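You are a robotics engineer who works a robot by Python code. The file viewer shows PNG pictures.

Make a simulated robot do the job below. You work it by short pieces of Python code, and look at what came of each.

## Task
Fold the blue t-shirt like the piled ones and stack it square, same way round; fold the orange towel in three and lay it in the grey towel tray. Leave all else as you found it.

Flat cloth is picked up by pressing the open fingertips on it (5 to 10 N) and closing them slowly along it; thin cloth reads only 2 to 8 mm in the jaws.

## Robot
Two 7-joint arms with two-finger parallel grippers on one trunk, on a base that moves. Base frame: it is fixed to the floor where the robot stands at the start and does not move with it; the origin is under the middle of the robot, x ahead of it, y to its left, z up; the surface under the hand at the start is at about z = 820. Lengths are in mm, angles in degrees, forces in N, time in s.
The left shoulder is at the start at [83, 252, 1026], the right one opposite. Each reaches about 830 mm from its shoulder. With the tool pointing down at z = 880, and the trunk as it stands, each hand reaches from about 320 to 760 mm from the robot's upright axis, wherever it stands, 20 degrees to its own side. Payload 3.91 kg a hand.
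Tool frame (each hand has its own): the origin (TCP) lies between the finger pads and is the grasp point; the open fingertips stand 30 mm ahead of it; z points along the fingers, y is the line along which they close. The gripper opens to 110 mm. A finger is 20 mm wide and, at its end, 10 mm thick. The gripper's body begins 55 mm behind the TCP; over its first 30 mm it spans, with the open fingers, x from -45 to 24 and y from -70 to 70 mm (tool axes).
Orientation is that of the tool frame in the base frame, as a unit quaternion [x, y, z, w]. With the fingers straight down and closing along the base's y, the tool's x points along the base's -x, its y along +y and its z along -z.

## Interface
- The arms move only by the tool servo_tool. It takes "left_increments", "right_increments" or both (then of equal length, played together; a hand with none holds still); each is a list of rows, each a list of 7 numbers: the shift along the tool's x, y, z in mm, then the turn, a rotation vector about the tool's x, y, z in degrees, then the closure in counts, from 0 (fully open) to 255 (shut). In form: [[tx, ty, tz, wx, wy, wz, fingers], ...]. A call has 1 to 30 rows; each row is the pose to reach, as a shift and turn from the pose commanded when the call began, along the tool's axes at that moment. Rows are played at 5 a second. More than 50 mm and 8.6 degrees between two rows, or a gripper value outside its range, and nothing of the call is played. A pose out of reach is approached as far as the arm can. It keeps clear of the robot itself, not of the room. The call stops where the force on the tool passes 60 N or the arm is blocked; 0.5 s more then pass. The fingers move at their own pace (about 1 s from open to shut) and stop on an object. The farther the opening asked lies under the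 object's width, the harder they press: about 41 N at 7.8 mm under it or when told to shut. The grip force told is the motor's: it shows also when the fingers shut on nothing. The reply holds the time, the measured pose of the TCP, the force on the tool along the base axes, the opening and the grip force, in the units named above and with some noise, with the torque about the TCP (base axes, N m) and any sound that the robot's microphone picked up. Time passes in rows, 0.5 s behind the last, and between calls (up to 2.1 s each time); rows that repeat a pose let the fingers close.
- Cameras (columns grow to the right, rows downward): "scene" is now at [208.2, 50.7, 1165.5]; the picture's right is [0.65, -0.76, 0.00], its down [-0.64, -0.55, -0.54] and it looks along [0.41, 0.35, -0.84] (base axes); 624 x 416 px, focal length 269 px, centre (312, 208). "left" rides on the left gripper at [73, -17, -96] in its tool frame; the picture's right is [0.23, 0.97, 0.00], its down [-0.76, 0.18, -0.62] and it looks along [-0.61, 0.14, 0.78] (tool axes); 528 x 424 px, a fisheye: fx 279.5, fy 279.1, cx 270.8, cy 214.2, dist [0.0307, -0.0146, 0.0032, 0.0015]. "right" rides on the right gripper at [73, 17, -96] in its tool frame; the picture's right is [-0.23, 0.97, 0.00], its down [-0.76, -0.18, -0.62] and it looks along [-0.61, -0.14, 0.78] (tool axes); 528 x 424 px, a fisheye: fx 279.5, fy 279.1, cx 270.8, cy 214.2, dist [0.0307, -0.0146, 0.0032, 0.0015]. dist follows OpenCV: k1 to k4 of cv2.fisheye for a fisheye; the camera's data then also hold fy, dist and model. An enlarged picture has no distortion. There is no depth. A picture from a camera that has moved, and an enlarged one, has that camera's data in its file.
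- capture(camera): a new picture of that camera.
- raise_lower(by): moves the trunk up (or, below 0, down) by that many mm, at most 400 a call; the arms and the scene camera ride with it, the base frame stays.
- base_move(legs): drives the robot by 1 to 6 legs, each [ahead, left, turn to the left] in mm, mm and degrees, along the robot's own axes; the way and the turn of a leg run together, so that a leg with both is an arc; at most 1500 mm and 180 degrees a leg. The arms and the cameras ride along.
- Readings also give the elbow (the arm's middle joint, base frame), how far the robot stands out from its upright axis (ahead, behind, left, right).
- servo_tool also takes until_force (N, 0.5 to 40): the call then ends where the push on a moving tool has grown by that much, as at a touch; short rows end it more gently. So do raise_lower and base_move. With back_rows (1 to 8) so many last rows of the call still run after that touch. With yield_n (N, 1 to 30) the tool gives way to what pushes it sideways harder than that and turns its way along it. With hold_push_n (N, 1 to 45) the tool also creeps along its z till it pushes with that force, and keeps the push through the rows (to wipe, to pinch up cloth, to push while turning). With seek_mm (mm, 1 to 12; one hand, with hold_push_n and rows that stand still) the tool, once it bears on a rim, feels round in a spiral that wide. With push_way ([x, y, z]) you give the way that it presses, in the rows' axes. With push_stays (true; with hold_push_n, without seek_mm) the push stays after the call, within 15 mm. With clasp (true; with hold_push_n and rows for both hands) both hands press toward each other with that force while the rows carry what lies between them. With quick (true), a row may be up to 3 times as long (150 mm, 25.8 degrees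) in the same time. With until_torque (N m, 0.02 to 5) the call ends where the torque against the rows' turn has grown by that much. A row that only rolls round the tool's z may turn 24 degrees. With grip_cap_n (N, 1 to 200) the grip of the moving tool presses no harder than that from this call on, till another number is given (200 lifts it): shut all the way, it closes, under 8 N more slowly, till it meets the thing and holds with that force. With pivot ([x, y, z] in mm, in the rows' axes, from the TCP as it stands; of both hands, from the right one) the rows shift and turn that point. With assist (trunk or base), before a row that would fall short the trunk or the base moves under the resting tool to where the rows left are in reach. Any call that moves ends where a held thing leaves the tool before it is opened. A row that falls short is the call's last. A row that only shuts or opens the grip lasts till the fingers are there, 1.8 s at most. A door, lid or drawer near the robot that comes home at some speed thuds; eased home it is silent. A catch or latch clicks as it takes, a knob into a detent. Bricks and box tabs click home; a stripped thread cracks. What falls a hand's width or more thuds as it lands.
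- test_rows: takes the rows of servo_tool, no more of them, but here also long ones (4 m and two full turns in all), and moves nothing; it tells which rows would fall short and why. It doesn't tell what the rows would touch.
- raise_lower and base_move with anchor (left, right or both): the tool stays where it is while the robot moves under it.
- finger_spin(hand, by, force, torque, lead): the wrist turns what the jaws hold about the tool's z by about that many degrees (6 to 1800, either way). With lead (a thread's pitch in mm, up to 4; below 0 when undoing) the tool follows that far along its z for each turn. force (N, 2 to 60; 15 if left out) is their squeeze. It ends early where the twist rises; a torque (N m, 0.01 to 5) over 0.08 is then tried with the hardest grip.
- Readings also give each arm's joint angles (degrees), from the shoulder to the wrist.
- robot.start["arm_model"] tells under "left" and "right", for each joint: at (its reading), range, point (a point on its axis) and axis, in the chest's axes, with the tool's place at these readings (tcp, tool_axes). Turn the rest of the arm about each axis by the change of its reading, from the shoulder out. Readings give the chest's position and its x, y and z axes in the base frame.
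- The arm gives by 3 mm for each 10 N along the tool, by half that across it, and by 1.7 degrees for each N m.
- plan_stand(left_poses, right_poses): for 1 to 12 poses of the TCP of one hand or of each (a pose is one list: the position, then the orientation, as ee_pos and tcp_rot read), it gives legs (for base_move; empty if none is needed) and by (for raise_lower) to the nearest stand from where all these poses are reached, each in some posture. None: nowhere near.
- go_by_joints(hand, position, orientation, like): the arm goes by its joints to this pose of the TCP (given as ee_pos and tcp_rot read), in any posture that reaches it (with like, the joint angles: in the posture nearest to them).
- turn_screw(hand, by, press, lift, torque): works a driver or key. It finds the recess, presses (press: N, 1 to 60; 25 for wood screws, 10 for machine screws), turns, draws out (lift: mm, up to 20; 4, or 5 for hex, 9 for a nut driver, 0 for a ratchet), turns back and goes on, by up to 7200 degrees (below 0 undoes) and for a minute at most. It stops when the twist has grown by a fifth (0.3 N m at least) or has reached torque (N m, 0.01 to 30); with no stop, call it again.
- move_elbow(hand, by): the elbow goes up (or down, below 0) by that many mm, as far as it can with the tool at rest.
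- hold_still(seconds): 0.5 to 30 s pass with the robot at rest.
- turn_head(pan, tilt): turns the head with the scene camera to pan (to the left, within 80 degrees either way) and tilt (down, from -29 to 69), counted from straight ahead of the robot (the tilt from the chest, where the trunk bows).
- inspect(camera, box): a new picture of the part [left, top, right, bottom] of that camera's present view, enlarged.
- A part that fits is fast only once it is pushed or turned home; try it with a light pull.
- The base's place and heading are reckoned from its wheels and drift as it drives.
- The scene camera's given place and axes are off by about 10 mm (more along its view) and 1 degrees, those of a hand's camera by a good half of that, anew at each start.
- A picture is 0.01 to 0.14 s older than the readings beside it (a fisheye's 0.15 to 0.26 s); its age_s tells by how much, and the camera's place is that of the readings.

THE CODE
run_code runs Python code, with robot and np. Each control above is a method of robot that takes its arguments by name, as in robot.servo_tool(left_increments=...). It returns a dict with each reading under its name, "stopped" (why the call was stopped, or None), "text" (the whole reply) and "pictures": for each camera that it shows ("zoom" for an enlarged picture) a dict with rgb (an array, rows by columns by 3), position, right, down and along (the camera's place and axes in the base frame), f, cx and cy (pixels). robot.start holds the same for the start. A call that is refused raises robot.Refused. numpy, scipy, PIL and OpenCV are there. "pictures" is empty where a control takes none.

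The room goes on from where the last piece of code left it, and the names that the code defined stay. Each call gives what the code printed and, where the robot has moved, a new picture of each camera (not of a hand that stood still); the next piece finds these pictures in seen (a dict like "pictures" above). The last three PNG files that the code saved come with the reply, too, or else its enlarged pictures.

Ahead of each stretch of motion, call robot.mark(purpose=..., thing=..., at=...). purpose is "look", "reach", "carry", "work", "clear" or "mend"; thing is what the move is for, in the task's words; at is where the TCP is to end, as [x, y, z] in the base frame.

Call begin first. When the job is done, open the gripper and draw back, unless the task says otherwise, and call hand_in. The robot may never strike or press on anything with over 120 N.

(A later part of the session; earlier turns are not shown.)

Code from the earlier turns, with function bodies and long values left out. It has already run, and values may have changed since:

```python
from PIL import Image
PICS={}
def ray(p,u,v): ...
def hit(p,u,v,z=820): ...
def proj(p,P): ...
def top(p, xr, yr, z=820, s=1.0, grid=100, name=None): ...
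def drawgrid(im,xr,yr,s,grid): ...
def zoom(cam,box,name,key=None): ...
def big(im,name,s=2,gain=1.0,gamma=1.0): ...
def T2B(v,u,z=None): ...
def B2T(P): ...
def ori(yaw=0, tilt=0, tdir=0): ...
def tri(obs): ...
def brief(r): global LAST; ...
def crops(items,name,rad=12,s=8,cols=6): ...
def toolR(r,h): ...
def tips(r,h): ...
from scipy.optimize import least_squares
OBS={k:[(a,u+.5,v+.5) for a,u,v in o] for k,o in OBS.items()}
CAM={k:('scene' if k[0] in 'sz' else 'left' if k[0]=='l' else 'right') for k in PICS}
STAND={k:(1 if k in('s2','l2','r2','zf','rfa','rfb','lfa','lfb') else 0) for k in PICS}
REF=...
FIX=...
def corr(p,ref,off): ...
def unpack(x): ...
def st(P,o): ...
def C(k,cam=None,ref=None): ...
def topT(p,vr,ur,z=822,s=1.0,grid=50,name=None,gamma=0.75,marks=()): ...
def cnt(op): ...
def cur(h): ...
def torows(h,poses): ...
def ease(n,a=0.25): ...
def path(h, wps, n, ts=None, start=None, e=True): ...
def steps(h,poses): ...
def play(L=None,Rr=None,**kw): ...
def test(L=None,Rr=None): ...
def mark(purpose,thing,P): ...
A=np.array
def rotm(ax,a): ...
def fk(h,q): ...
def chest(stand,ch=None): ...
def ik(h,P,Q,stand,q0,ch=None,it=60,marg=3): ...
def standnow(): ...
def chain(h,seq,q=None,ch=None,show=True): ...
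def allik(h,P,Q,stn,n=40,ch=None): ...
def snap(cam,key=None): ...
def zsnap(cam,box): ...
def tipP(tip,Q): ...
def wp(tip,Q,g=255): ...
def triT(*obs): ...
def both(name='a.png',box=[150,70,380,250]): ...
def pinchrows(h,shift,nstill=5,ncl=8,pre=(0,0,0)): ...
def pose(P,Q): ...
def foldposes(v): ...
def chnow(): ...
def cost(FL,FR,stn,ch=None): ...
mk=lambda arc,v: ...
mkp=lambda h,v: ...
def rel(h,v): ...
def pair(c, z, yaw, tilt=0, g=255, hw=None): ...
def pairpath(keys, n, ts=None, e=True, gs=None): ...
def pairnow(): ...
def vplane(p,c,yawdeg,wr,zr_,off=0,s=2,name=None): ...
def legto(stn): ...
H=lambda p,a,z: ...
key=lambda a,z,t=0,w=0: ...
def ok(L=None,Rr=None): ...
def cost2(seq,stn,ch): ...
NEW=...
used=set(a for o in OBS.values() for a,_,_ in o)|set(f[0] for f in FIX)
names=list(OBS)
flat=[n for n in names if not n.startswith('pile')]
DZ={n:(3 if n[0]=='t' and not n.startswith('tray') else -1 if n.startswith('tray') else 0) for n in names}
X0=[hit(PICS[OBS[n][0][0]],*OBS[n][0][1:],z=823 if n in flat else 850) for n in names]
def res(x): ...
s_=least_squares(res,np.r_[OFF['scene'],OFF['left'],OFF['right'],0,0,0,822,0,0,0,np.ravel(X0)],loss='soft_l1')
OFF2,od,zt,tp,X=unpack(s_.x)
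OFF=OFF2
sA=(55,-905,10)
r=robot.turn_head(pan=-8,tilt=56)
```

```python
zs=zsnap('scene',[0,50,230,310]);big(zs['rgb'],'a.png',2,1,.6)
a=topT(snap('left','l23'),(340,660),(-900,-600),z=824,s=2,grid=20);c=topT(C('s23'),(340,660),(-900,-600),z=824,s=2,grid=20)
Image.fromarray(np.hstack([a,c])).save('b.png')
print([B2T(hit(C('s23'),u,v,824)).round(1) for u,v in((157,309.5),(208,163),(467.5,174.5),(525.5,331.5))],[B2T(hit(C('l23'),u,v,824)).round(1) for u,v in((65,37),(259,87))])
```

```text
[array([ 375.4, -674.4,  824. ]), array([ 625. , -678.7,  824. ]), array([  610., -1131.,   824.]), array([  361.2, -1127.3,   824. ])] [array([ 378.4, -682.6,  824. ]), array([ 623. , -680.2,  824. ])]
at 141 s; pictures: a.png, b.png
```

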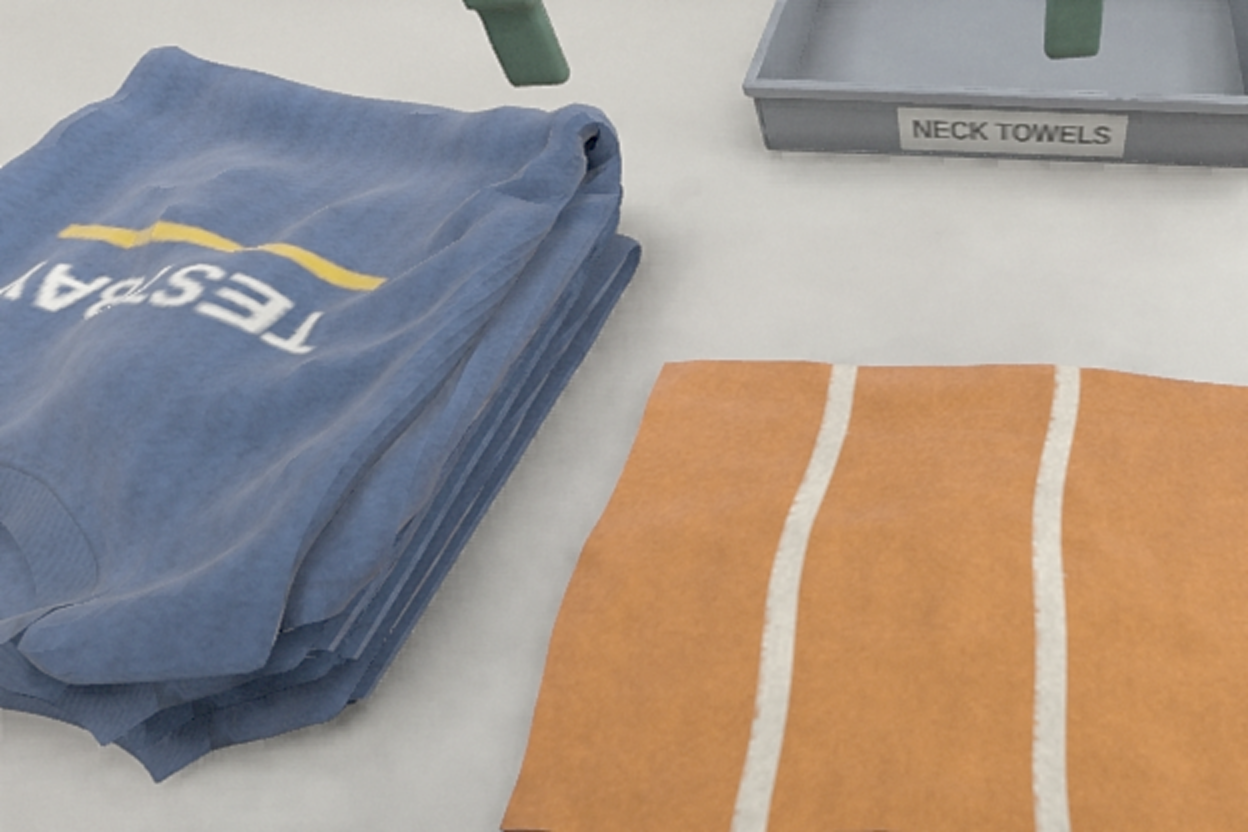

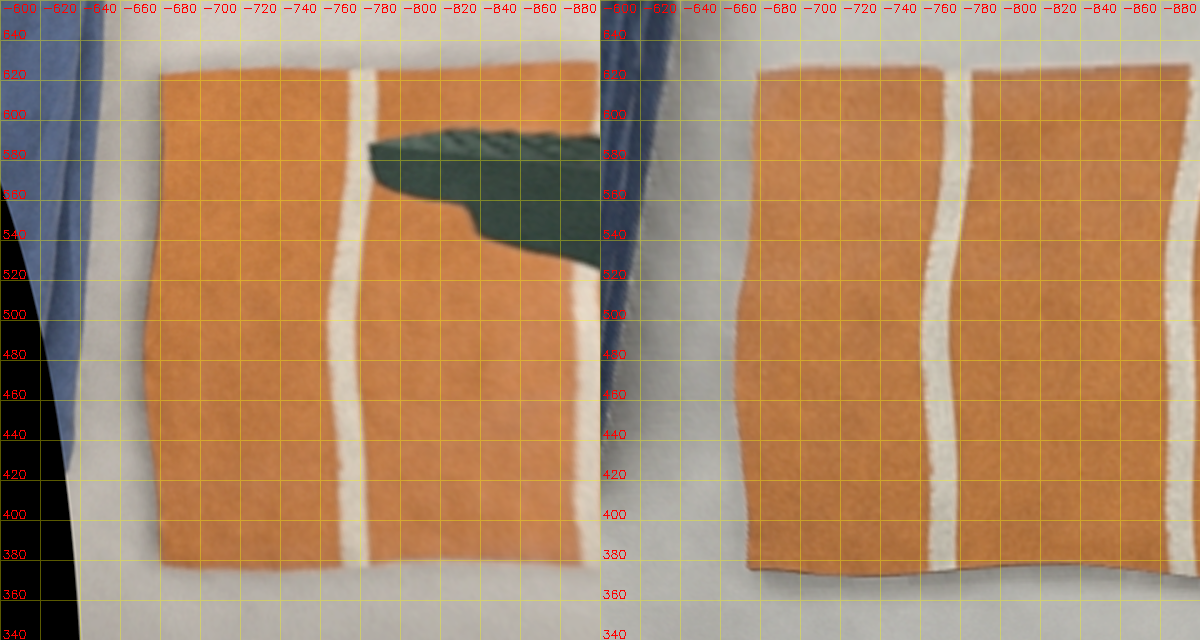

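```python
g=cnt(44);TY=-1.0
L=path('left',[(A([470,-705,975]),ori(-35),g),(A([405,-708,905]),ori(-4),g),(A([403,-706,861]),ori(TY),g)],16,ts=[.42,.78,1])
Rr=path('right',[(A([630,-810,985]),ori(-35),g),(A([599,-716,908]),ori(-4),g),(A([597,-709,861]),ori(TY),g)],16,ts=[.42,.78,1])
print(steps('left',L),steps('right',Rr),min(np.linalg.norm(a[0]-c[0]) for a,c in zip(L,Rr)))
if ok(L,Rr):
    mark('reach','orange towel, left end',L[-1][0])
    r=play(L,Rr);both()
```

```text
[33.6  8.4] [31.5  8.4] 188.14135792455542
every row is in reach
t 145.0 stop None base [305.7, -841.7, 26.3] chest [361.9, -811.5, 1054.7]
  left T [ 401.9 -706.4  860.7] F [-0.3, 0.0, -0.3] open 44.3 grip 0.1 q [138.1, 35.9, -103.9, 131.4, 95.8, -78.6, 82.0]
  right T [ 597.6 -708.9  860.7] F [0.4, 0.2, -0.1] open 43.5 grip 0.1 q [131.2, -7.7, -102.4, 58.3, -76.0, 82.8, -104.6]
   ["left joints allow a turn about the tool's z of: [250.0, -90.0]", "right joints allow a turn about the tool's z of: [170.0, -60.0]"]
at 145 s; pictures: scene, right, left, a.png
```

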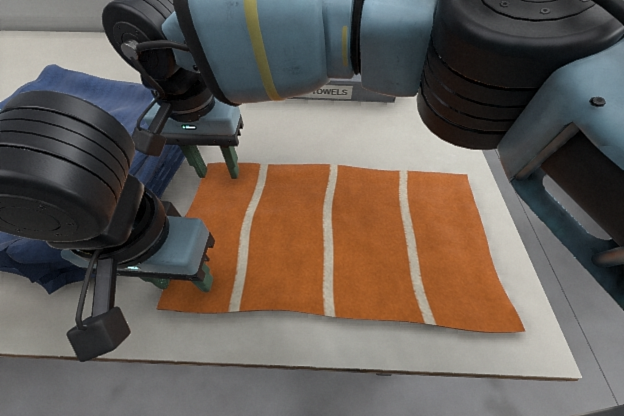

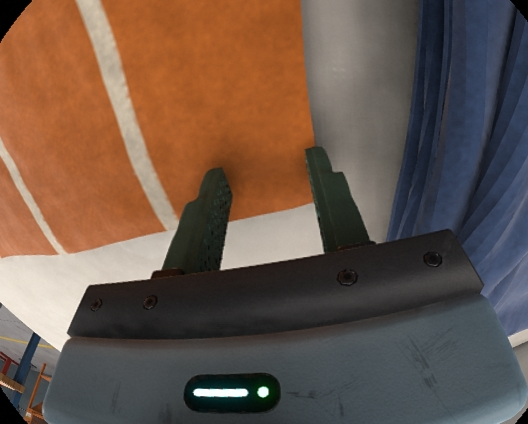

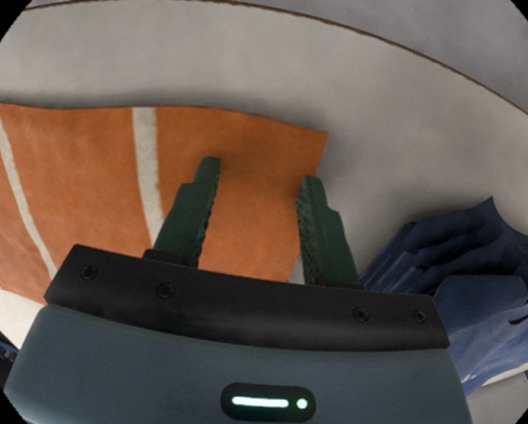

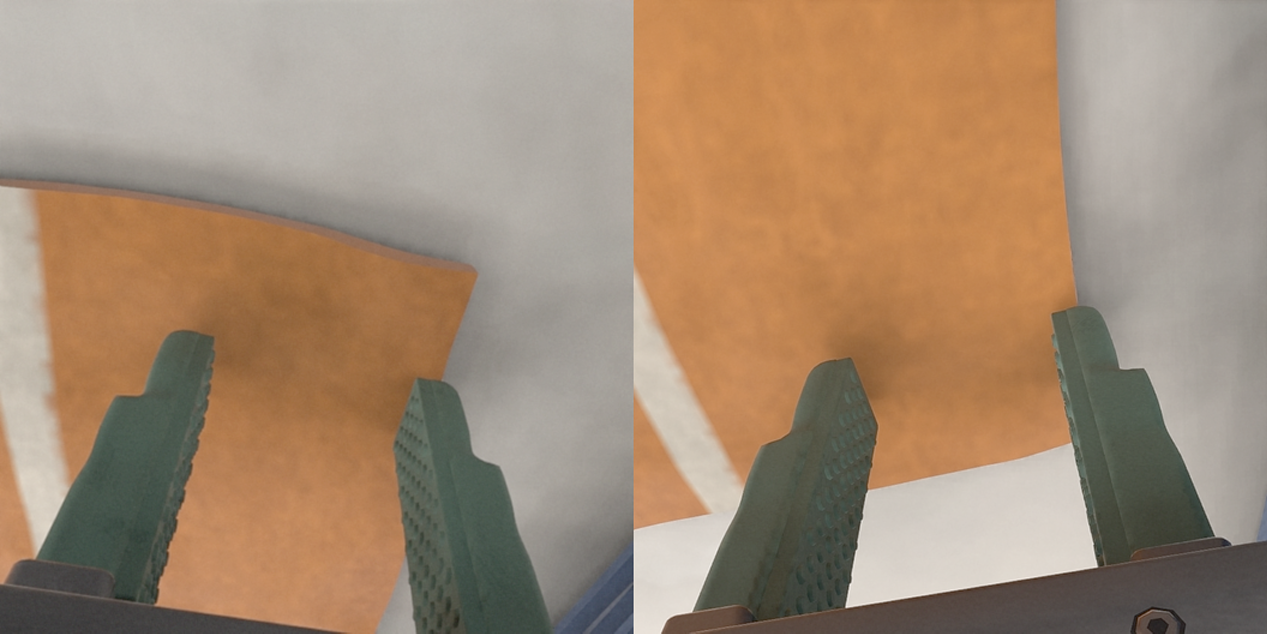

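```python
mark('reach','orange towel, left end',A([402,-726,854]))
r=play(pinchrows('left',[0,-19,0],pre=(0,-1,0)),pinchrows('right',[0,-19,0],pre=(0,-1,0)),hold_push_n=7)
both()
```

```text
t 148.2 stop None base [305.6, -841.7, 26.3] chest [361.0, -811.9, 1054.7]
  left T [ 402.7 -725.5  853.2] F [-1.5, 2.6, 7.5] open 5.9 grip 8.5 q [136.6, 32.3, -103.6, 130.3, 94.2, -77.8, 85.2]
  right T [ 596.5 -727.7  853.9] F [-1.1, 2.4, 7.0] open 5.7 grip 6.5 q [131.1, -3.6, -102.8, 64.2, -77.0, 81.4, -102.9]
   ["left joints allow a turn about the tool's z of: [250.0, -90.0]", "right joints allow a turn about the tool's z of: [250.0, -70.0]"]
at 148 s; pictures: scene, right, left, a.png
```

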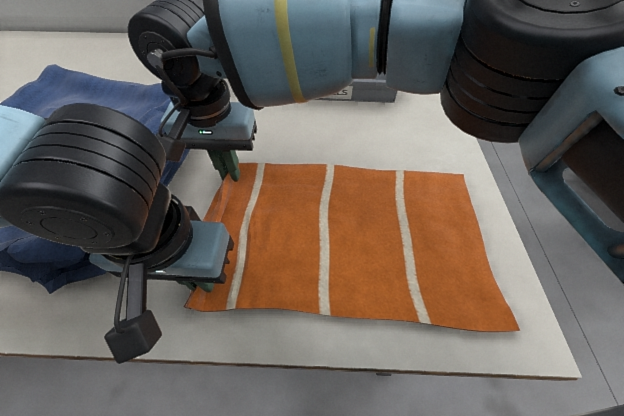

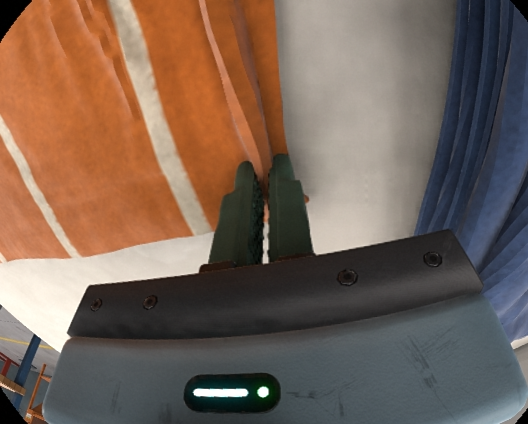

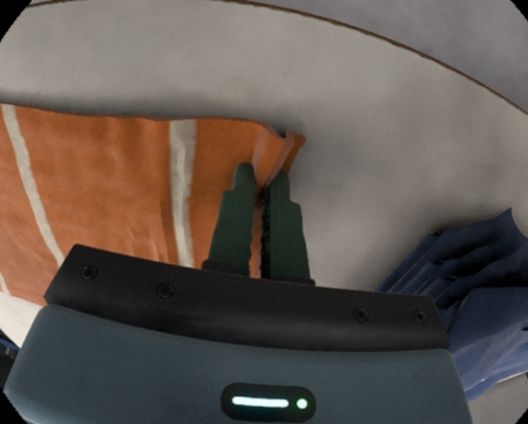

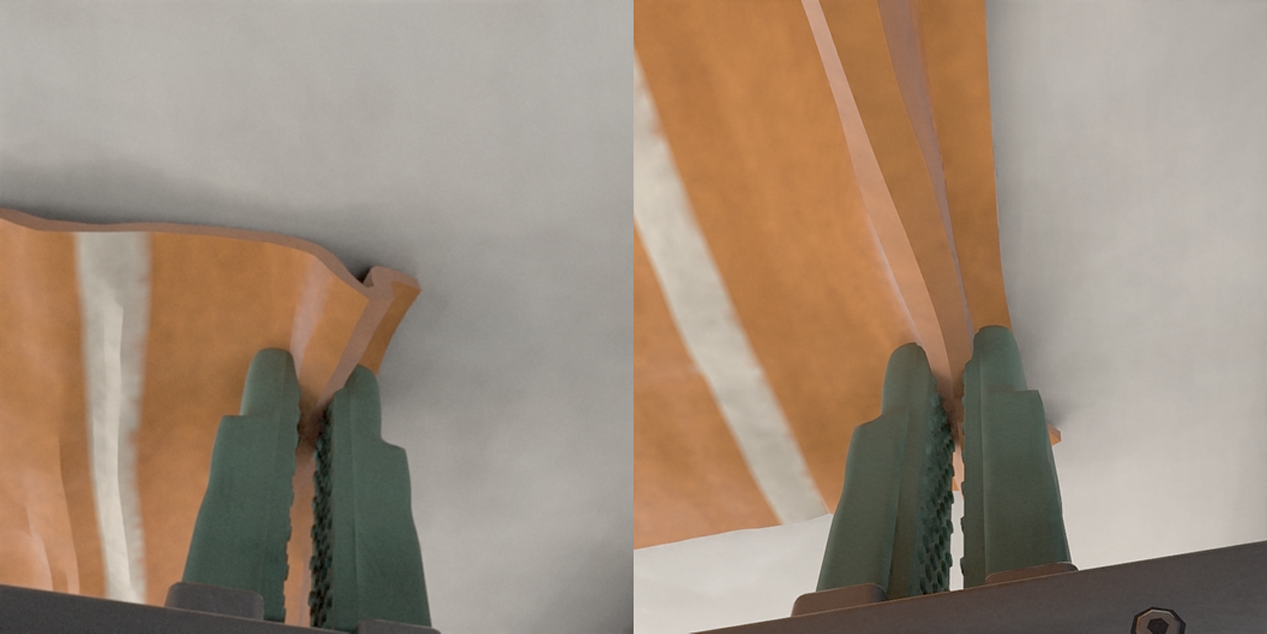

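```python
HW=97
k0=pairnow();print(k0)
L,Rr=pairpath([k0,(499.5,-736,852,TY,0),(498.5,-767,891,TY,2),(497,-820,908,TY,6),(495.5,-868,885,TY,11),(494.5,-894,841,TY,15)],14)
print(steps('left',L),steps('right',Rr))
if ok(L,Rr):
    mark('work','orange towel, first fold',L[-1][0])
    r=play(L,Rr);both()
    topT(snap('right','r24'),(340,660),(-1160,-740),z=828,s=2,grid=20,name='b.png')
    topT(snap('left','l24'),(340,660),(-1160,-740),z=828,s=2,grid=20,name='c.png')
```

```text
[np.float64(499.6617276512203), np.float64(-726.5795270371696), np.float64(823.5503900868093), np.float64(-0.5938165608573887), np.float64(-0.04762531401300184)]
[21.4  1.9] [21.4  1.9]
every row is in reach
t 151.4 stop None base [305.7, -841.7, 26.3] chest [361.6, -811.9, 1055.3]
  left T [ 397.4 -901.7  867. ] F [0.2, 0.6, 1.1] open 5.3 grip 6.0 q [140.9, -9.1, -101.6, 103.7, 106.4, -87.2, 97.3]
  right T [ 591.6 -904.7  867.4] F [-0.9, -0.9, 1.1] open 5.5 grip 5.0 q [131.5, 35.9, -99.4, 103.4, -81.3, 69.9, -102.7]
   ["left joints allow a turn about the tool's z of: [270.0, -10.0]", "right joints allow a turn about the tool's z of: [300.0, -70.0]"]
at 151 s; pictures: scene, right, left, a.png, b.png, c.png
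```

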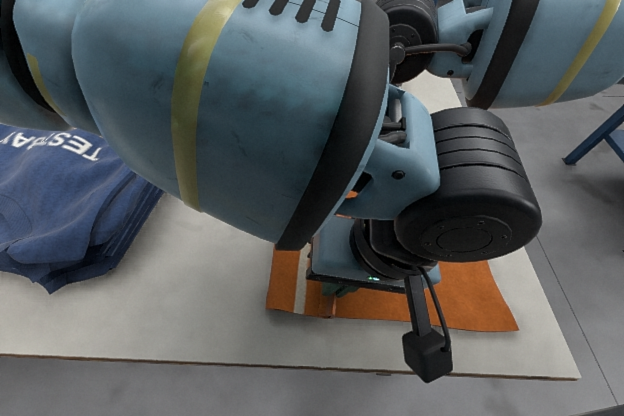

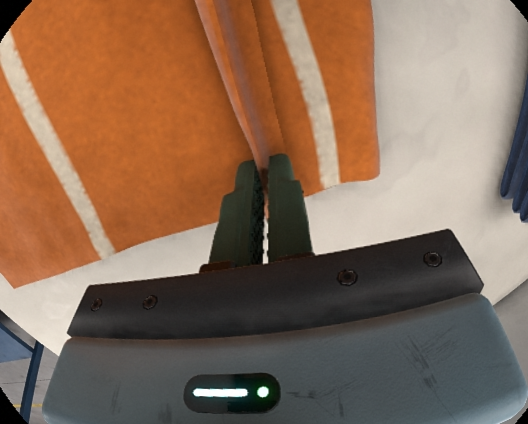

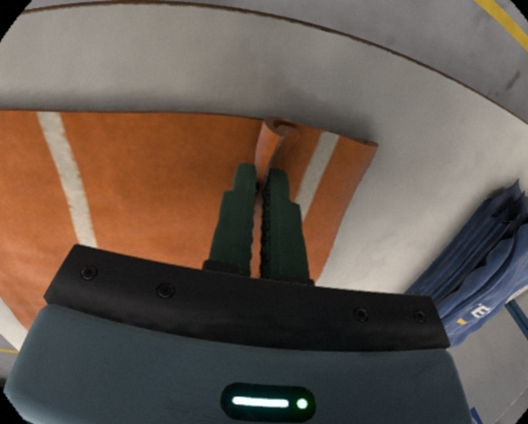

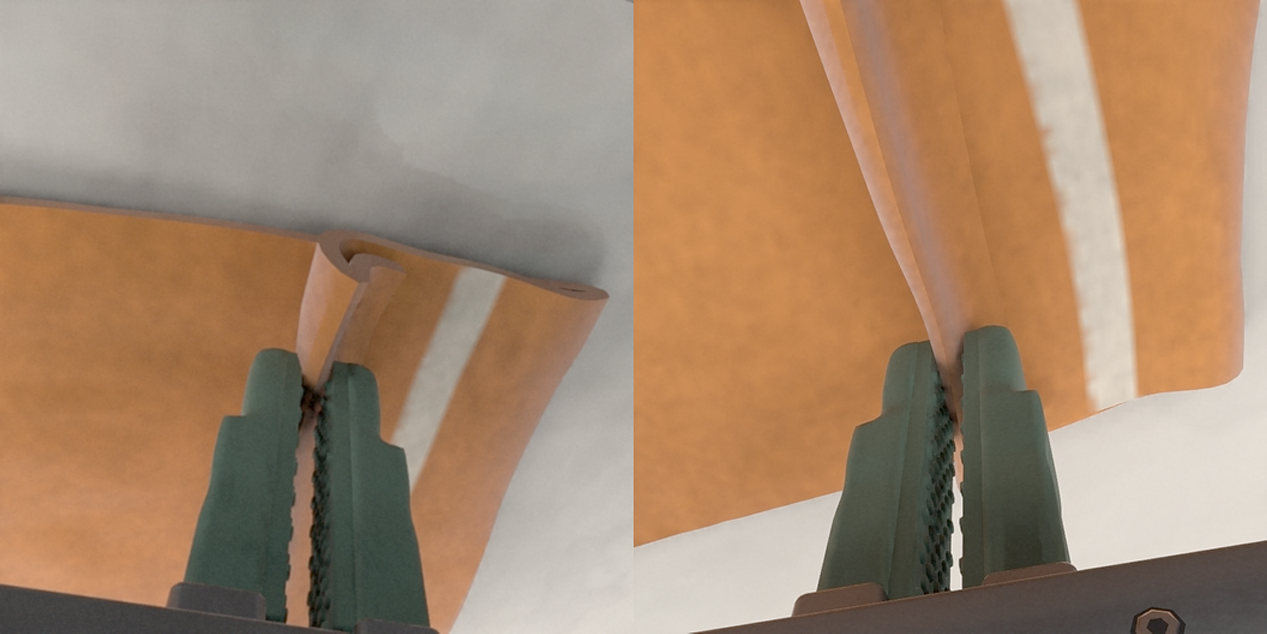

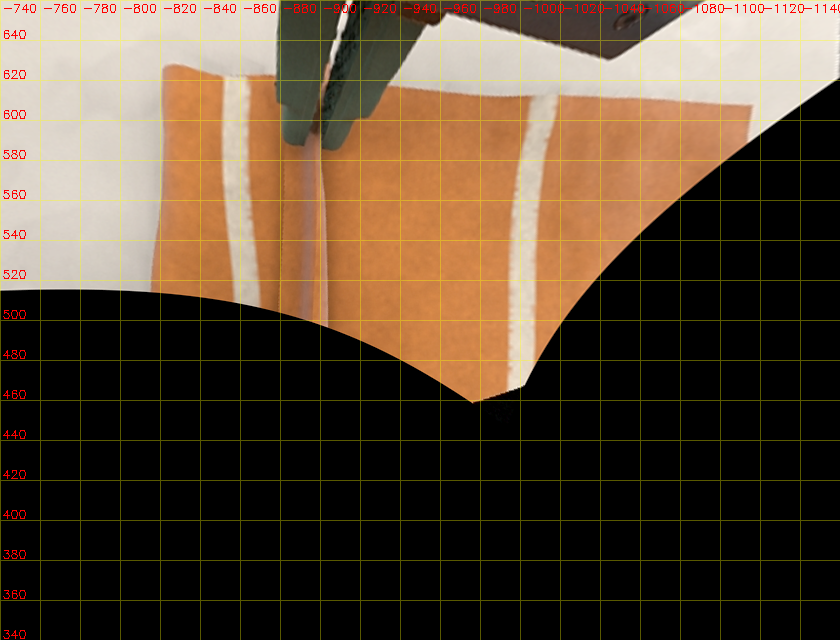

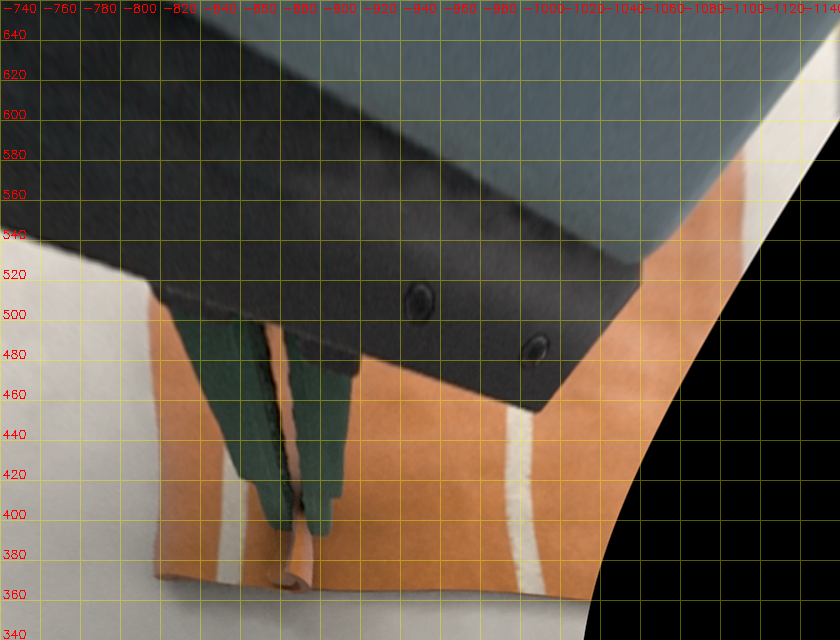

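```python
g=cnt(50)
L,Rr=pairpath([pairnow(),(494.5,-893,838,TY,2),(494,-925,835,TY,-6),(493,-978,834,TY,-8),(491,-985,880,TY,-8)],15,ts=[0,.26,.47,.78,1],e=False,gs=[255,g,g,g,cnt(44)])
print(steps('left',L),steps('right',Rr))
if ok(L,Rr):
    mark('work','orange towel, first fold',L[-1][0])
    r=play(L,Rr);both('a.png',[100,20,450,250])
    topT(snap('left','l25'),(340,660),(-1160,-740),z=828,s=2,grid=20,name='c.png')
```

```text
[19.8  3.7] [19.8  3.4]
every row is in reach
t 154.9 stop None base [305.6, -841.7, 26.3] chest [361.9, -811.8, 1054.7]
  left T [ 393.6 -978.9  909.9] F [0.5, -0.5, -0.2] open 43.9 grip 0.1 q [137.8, -7.6, -91.3, 103.2, 102.1, -75.8, 98.6]
  right T [ 588.5 -983.1  909. ] F [0.4, 0.2, -0.5] open 44.1 grip 0.0 q [142.5, 35.7, -105.7, 103.6, -77.8, 90.0, -103.8]
   ["left joints allow a turn about the tool's z of: [270.0, -80.0]", "right joints allow a turn about the tool's z of: [290.0, -70.0]"]
at 155 s; pictures: scene, right, left, a.png, c.png
```

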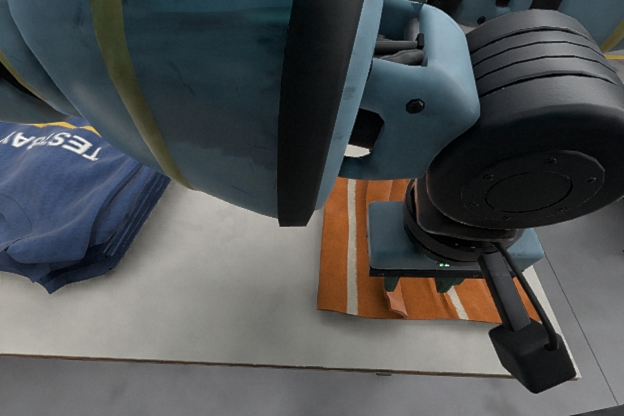

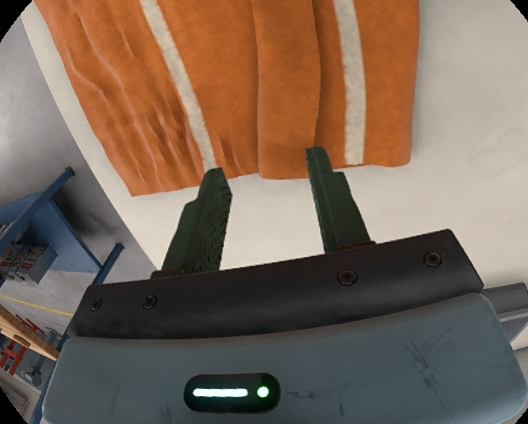

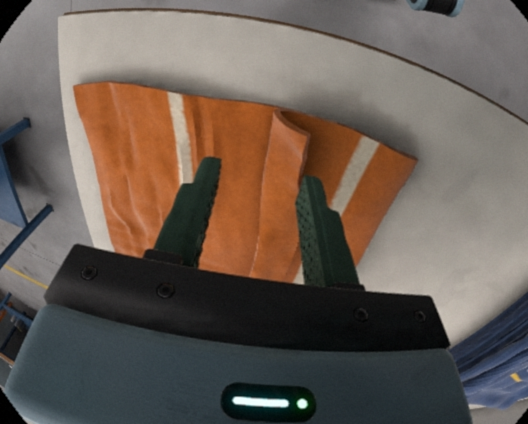

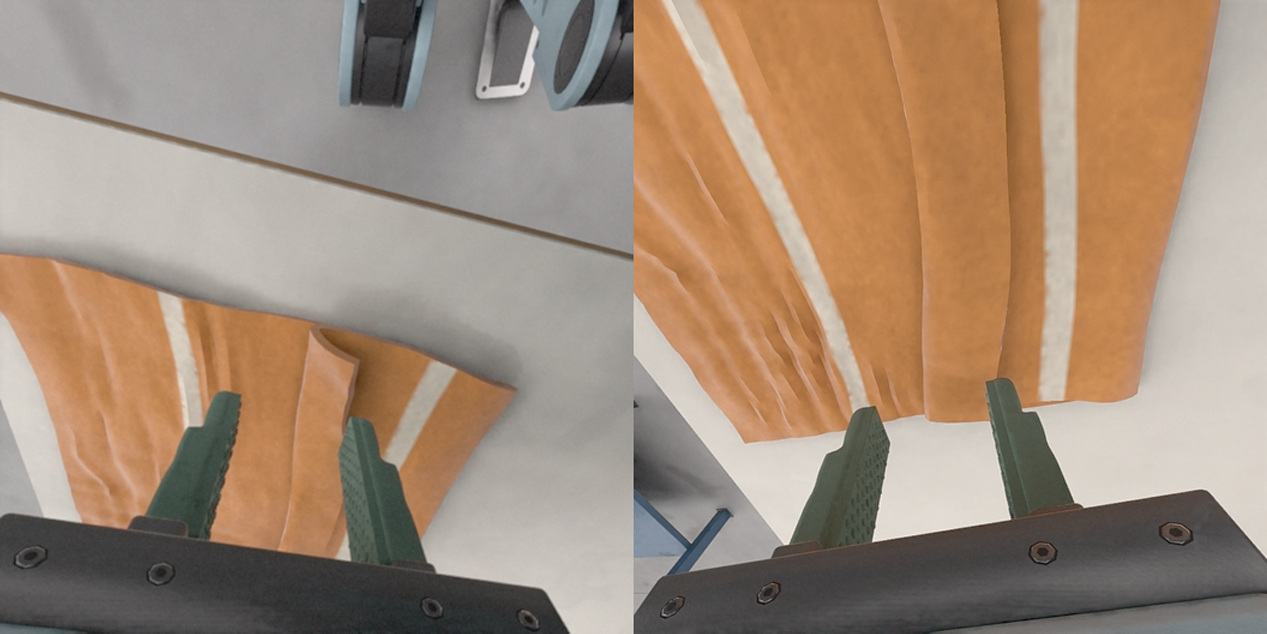

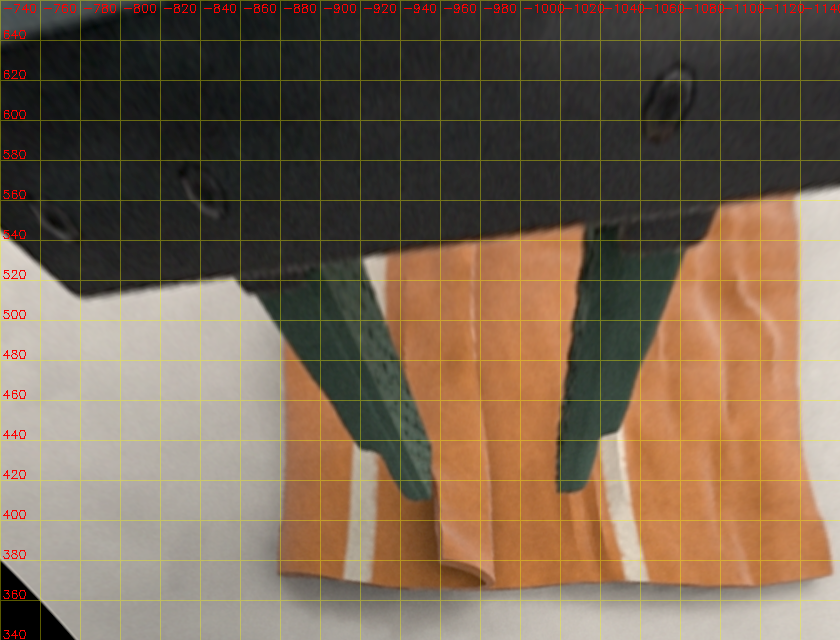

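```python
a=topT(snap('right','r25'),(340,660),(-1160,-840),z=828,s=2,grid=20);c=topT(C('l25'),(340,660),(-1160,-840),z=828,s=2,grid=20)
Image.fromarray(np.hstack([a,c])).save('a.png')
zs=zsnap('scene',[300,260,560,345]);big(zs['rgb'],'b.png',2,1,.8)
```

```text
at 155 s; pictures: a.png, b.png
```

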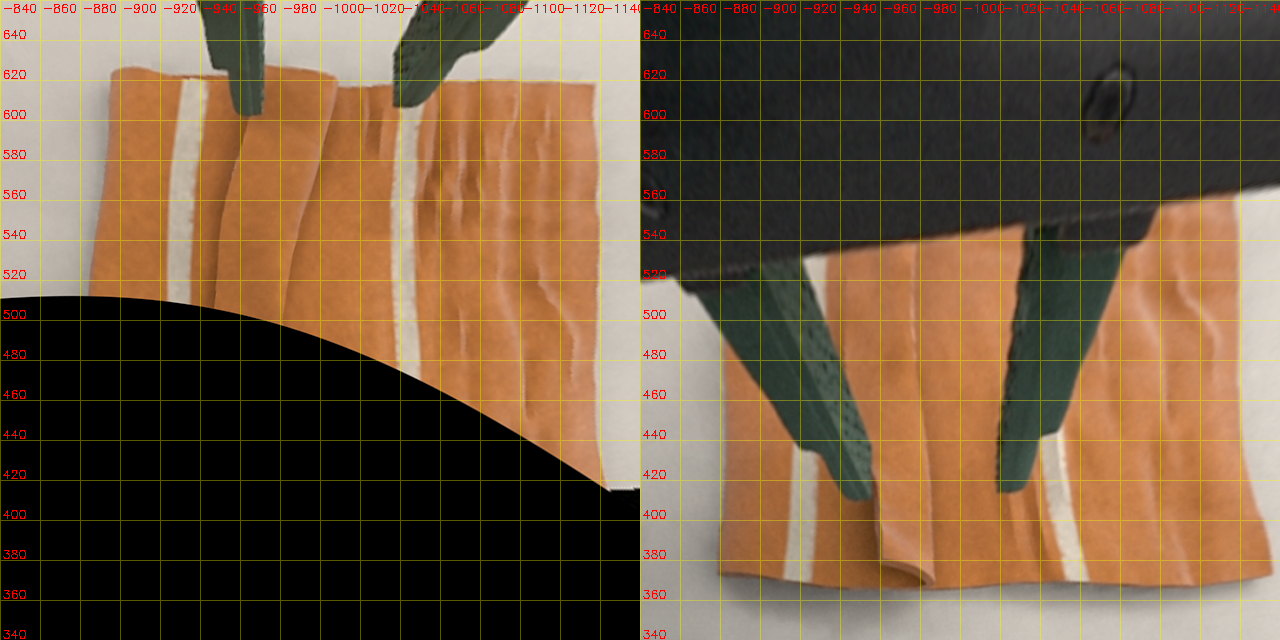

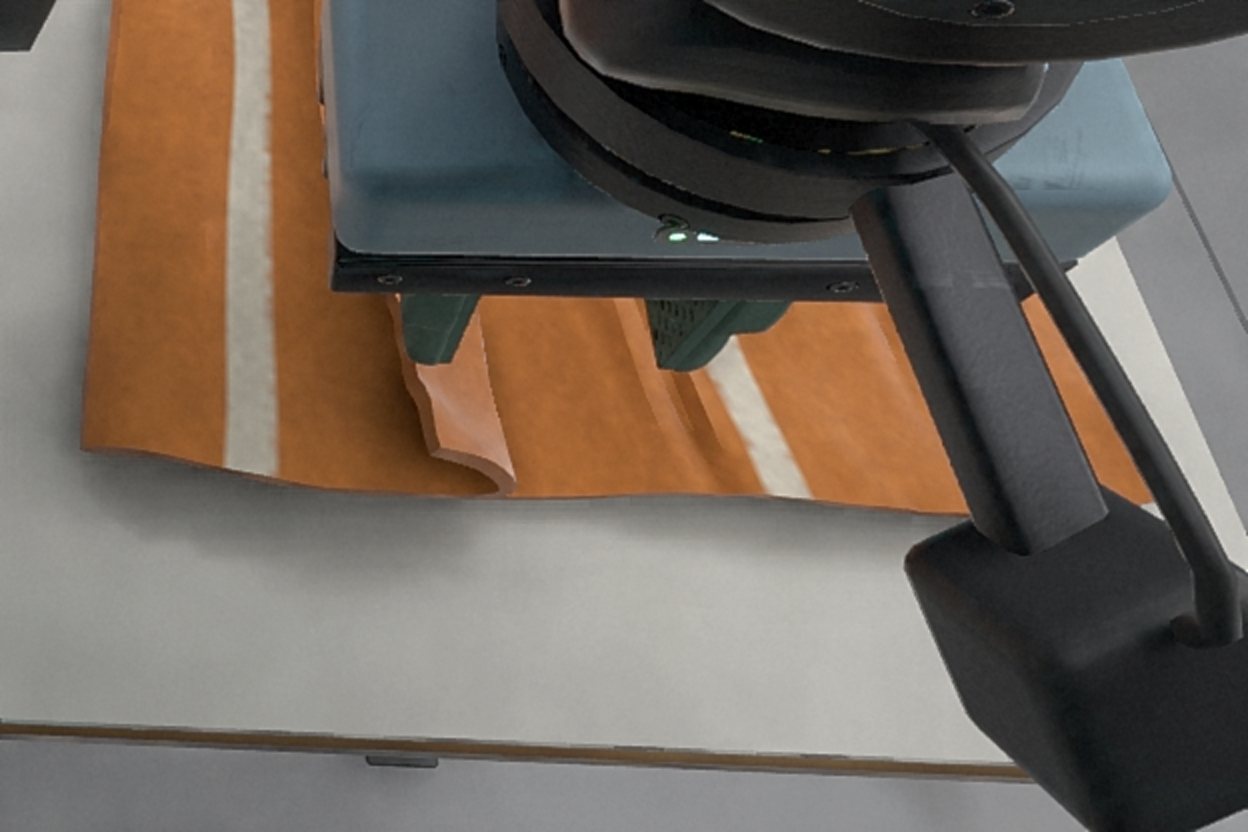

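```python
g=cnt(36)
L,Rr=pairpath([pairnow(),(494,-930,868,-3,0),(495,-909,835,-3.5,0)],7,gs=[cnt(44),g,g])
print(steps('left',L),steps('right',Rr))
if ok(L,Rr):
    mark('mend','orange towel, first fold',L[-1][0])
    r=play(L,Rr);both()
```

```text
[16.8  3. ] [16.5  3. ]
every row is in reach
t 156.8 stop None base [305.7, -841.7, 26.3] chest [361.8, -811.9, 1055.1]
  left T [ 397.3 -902.   864.5] F [-0.3, 0.3, 0.0] open 35.0 grip 0.1 q [136.2, 0.1, -98.1, 111.7, 99.3, -78.1, 96.2]
  right T [ 591.6 -914.9  864.6] F [0.1, 0.1, -0.3] open 35.7 grip 0.1 q [135.1, 29.2, -103.7, 99.2, -80.9, 80.6, -98.3]
   ["left joints allow a turn about the tool's z of: [270.0, -80.0]", "right joints allow a turn about the tool's z of: [290.0, -70.0]"]
at 157 s; pictures: scene, right, left, a.png
```

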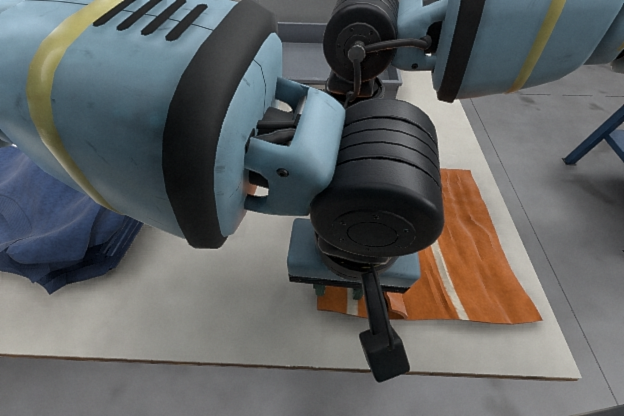

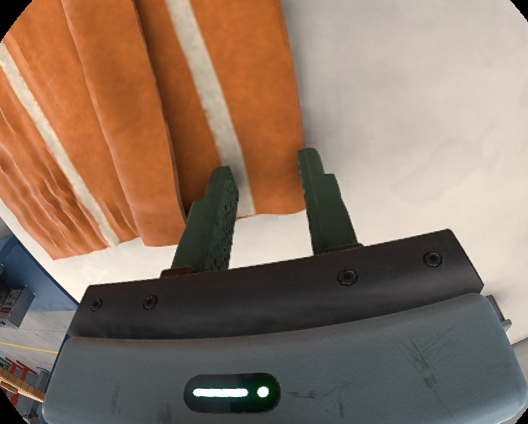

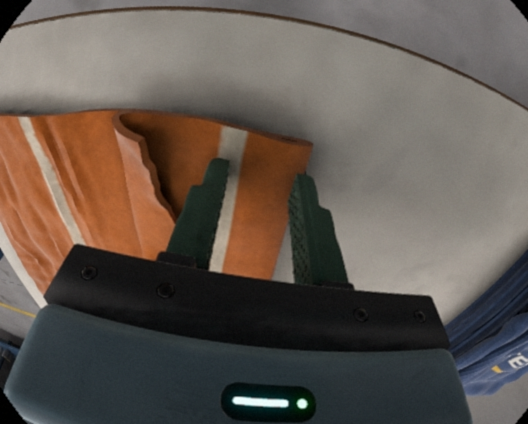

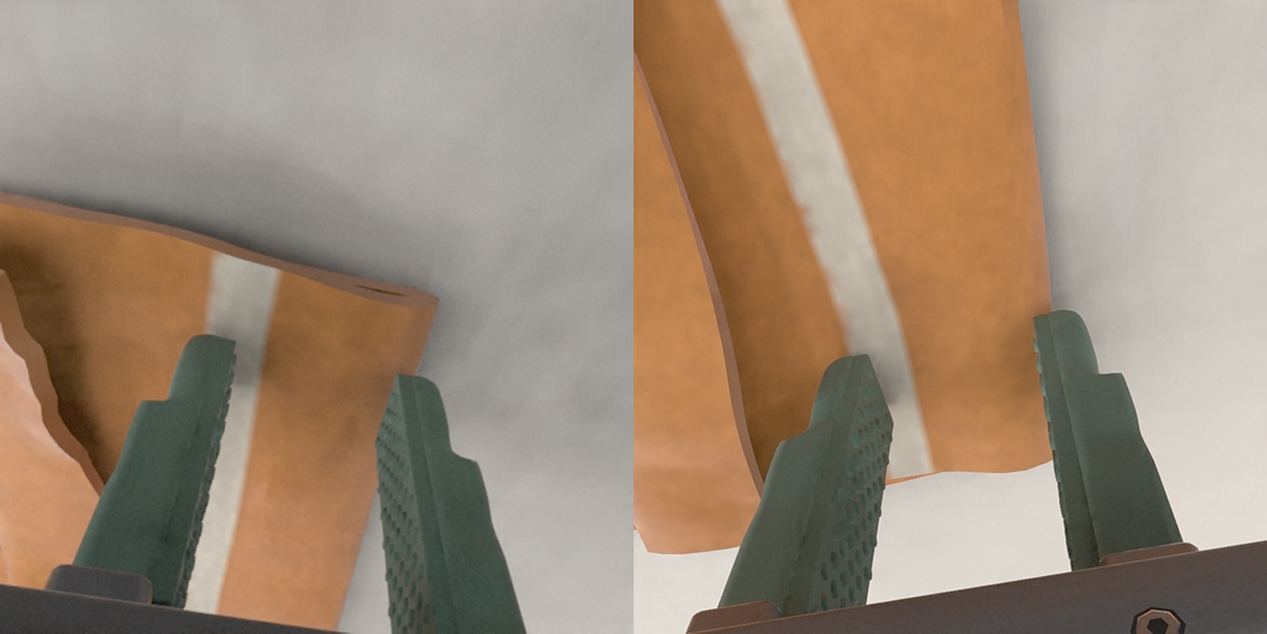

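```python
mark('mend','orange towel, first fold',A([397,-910,856]))
r=play(pinchrows('left',[0,-6,0],pre=(0,-2,0),ncl=7),pinchrows('right',[0,-6,0],pre=(0,-2,0),ncl=7),hold_push_n=7)
both()
```

```text
t 164.5 stop None base [305.7, -841.7, 26.3] chest [360.9, -811.4, 1055.3]
  left T [ 397.5 -909.9  857.3] F [-0.6, 2.2, 6.8] open 6.1 grip 9.5 q [135.3, -1.2, -98.6, 110.6, 98.1, -77.6, 96.7]
  right T [ 590.1 -920.7  857. ] F [-1.4, 2.4, 7.1] open 5.9 grip 7.1 q [134.3, 30.2, -103.9, 100.4, -82.3, 80.0, -98.2]
   ["left joints allow a turn about the tool's z of: [270.0, -80.0]", "right joints allow a turn about the tool's z of: [280.0, -70.0]"]
at 165 s; pictures: scene, right, left, a.png
```

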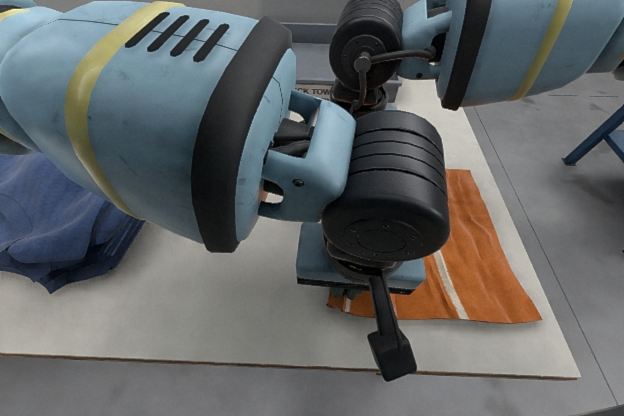

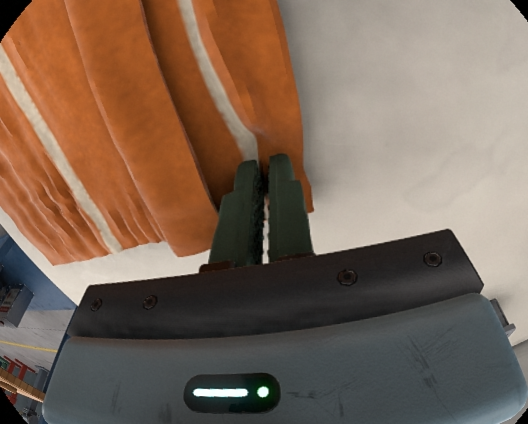

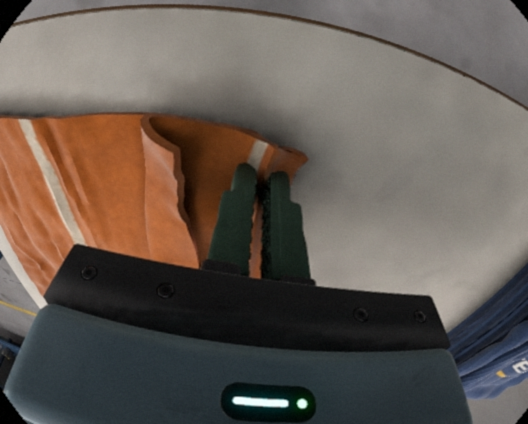

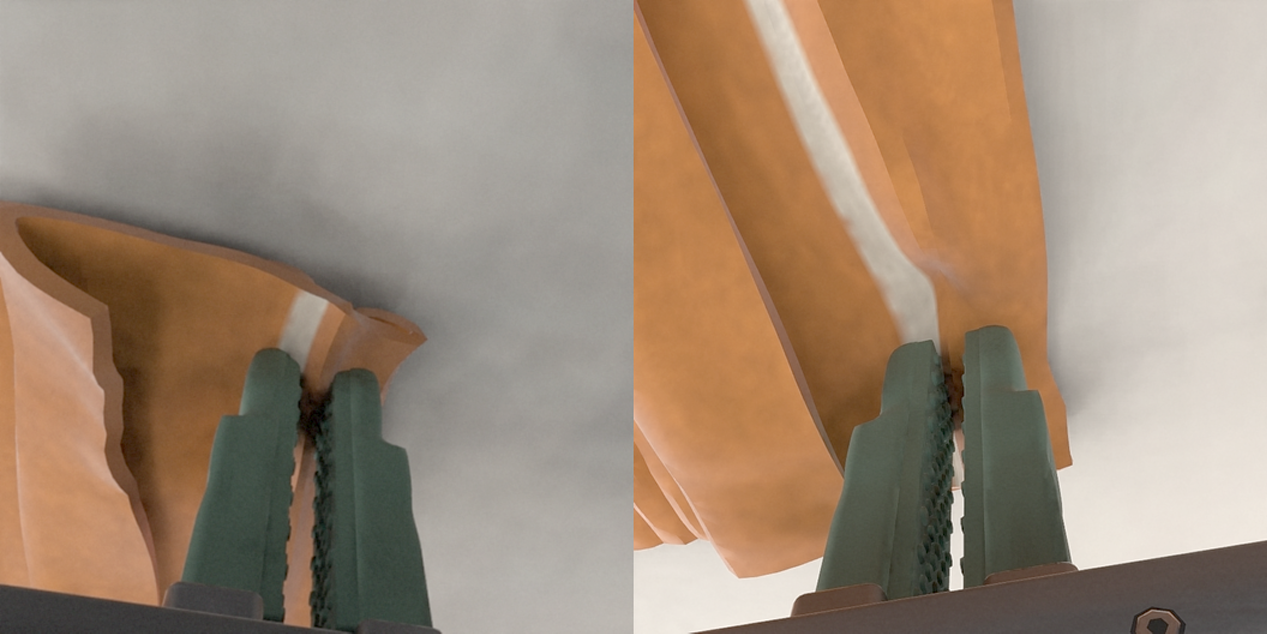

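```python
HW=96.5
L,Rr=pairpath([pairnow(),(495,-880,842,-2.5,0),(497,-825,862,-1,0),(497,-835,905,-1,0),(496,-880,955,-1,0),(495,-925,985,-1,0)],18)
print(steps('left',L),steps('right',Rr))
if ok(L,Rr):
    mark('mend','orange towel, first fold',L[-1][0])
    r=play(L,Rr);both('a.png',[60,0,420,260])
    zs=zsnap('scene',[230,230,560,400]);big(zs['rgb'],'b.png',2,1,.8)
```

```text
[20.   0.6] [21.8  0.6]
every row is in reach
t 168.6 stop None base [305.7, -841.6, 26.3] chest [362.1, -811.7, 1054.7]
  left T [ 399.3 -924.8 1012.3] F [1.8, 0.9, -0.5] open 5.3 grip 6.2 q [149.5, -2.0, -84.5, 100.6, 116.7, -89.8, 92.1]
  right T [ 593.5 -928.3 1011.5] F [-1.7, -0.4, -0.1] open 5.1 grip 4.2 q [145.8, 29.9, -93.8, 93.4, -69.8, 96.2, -104.4]
   ["left joints allow a turn about the tool's z of: [270.0, -50.0]", "right joints allow a turn about the tool's z of: [290.0, -70.0]"]
at 169 s; pictures: scene, right, left, a.png, b.png
```

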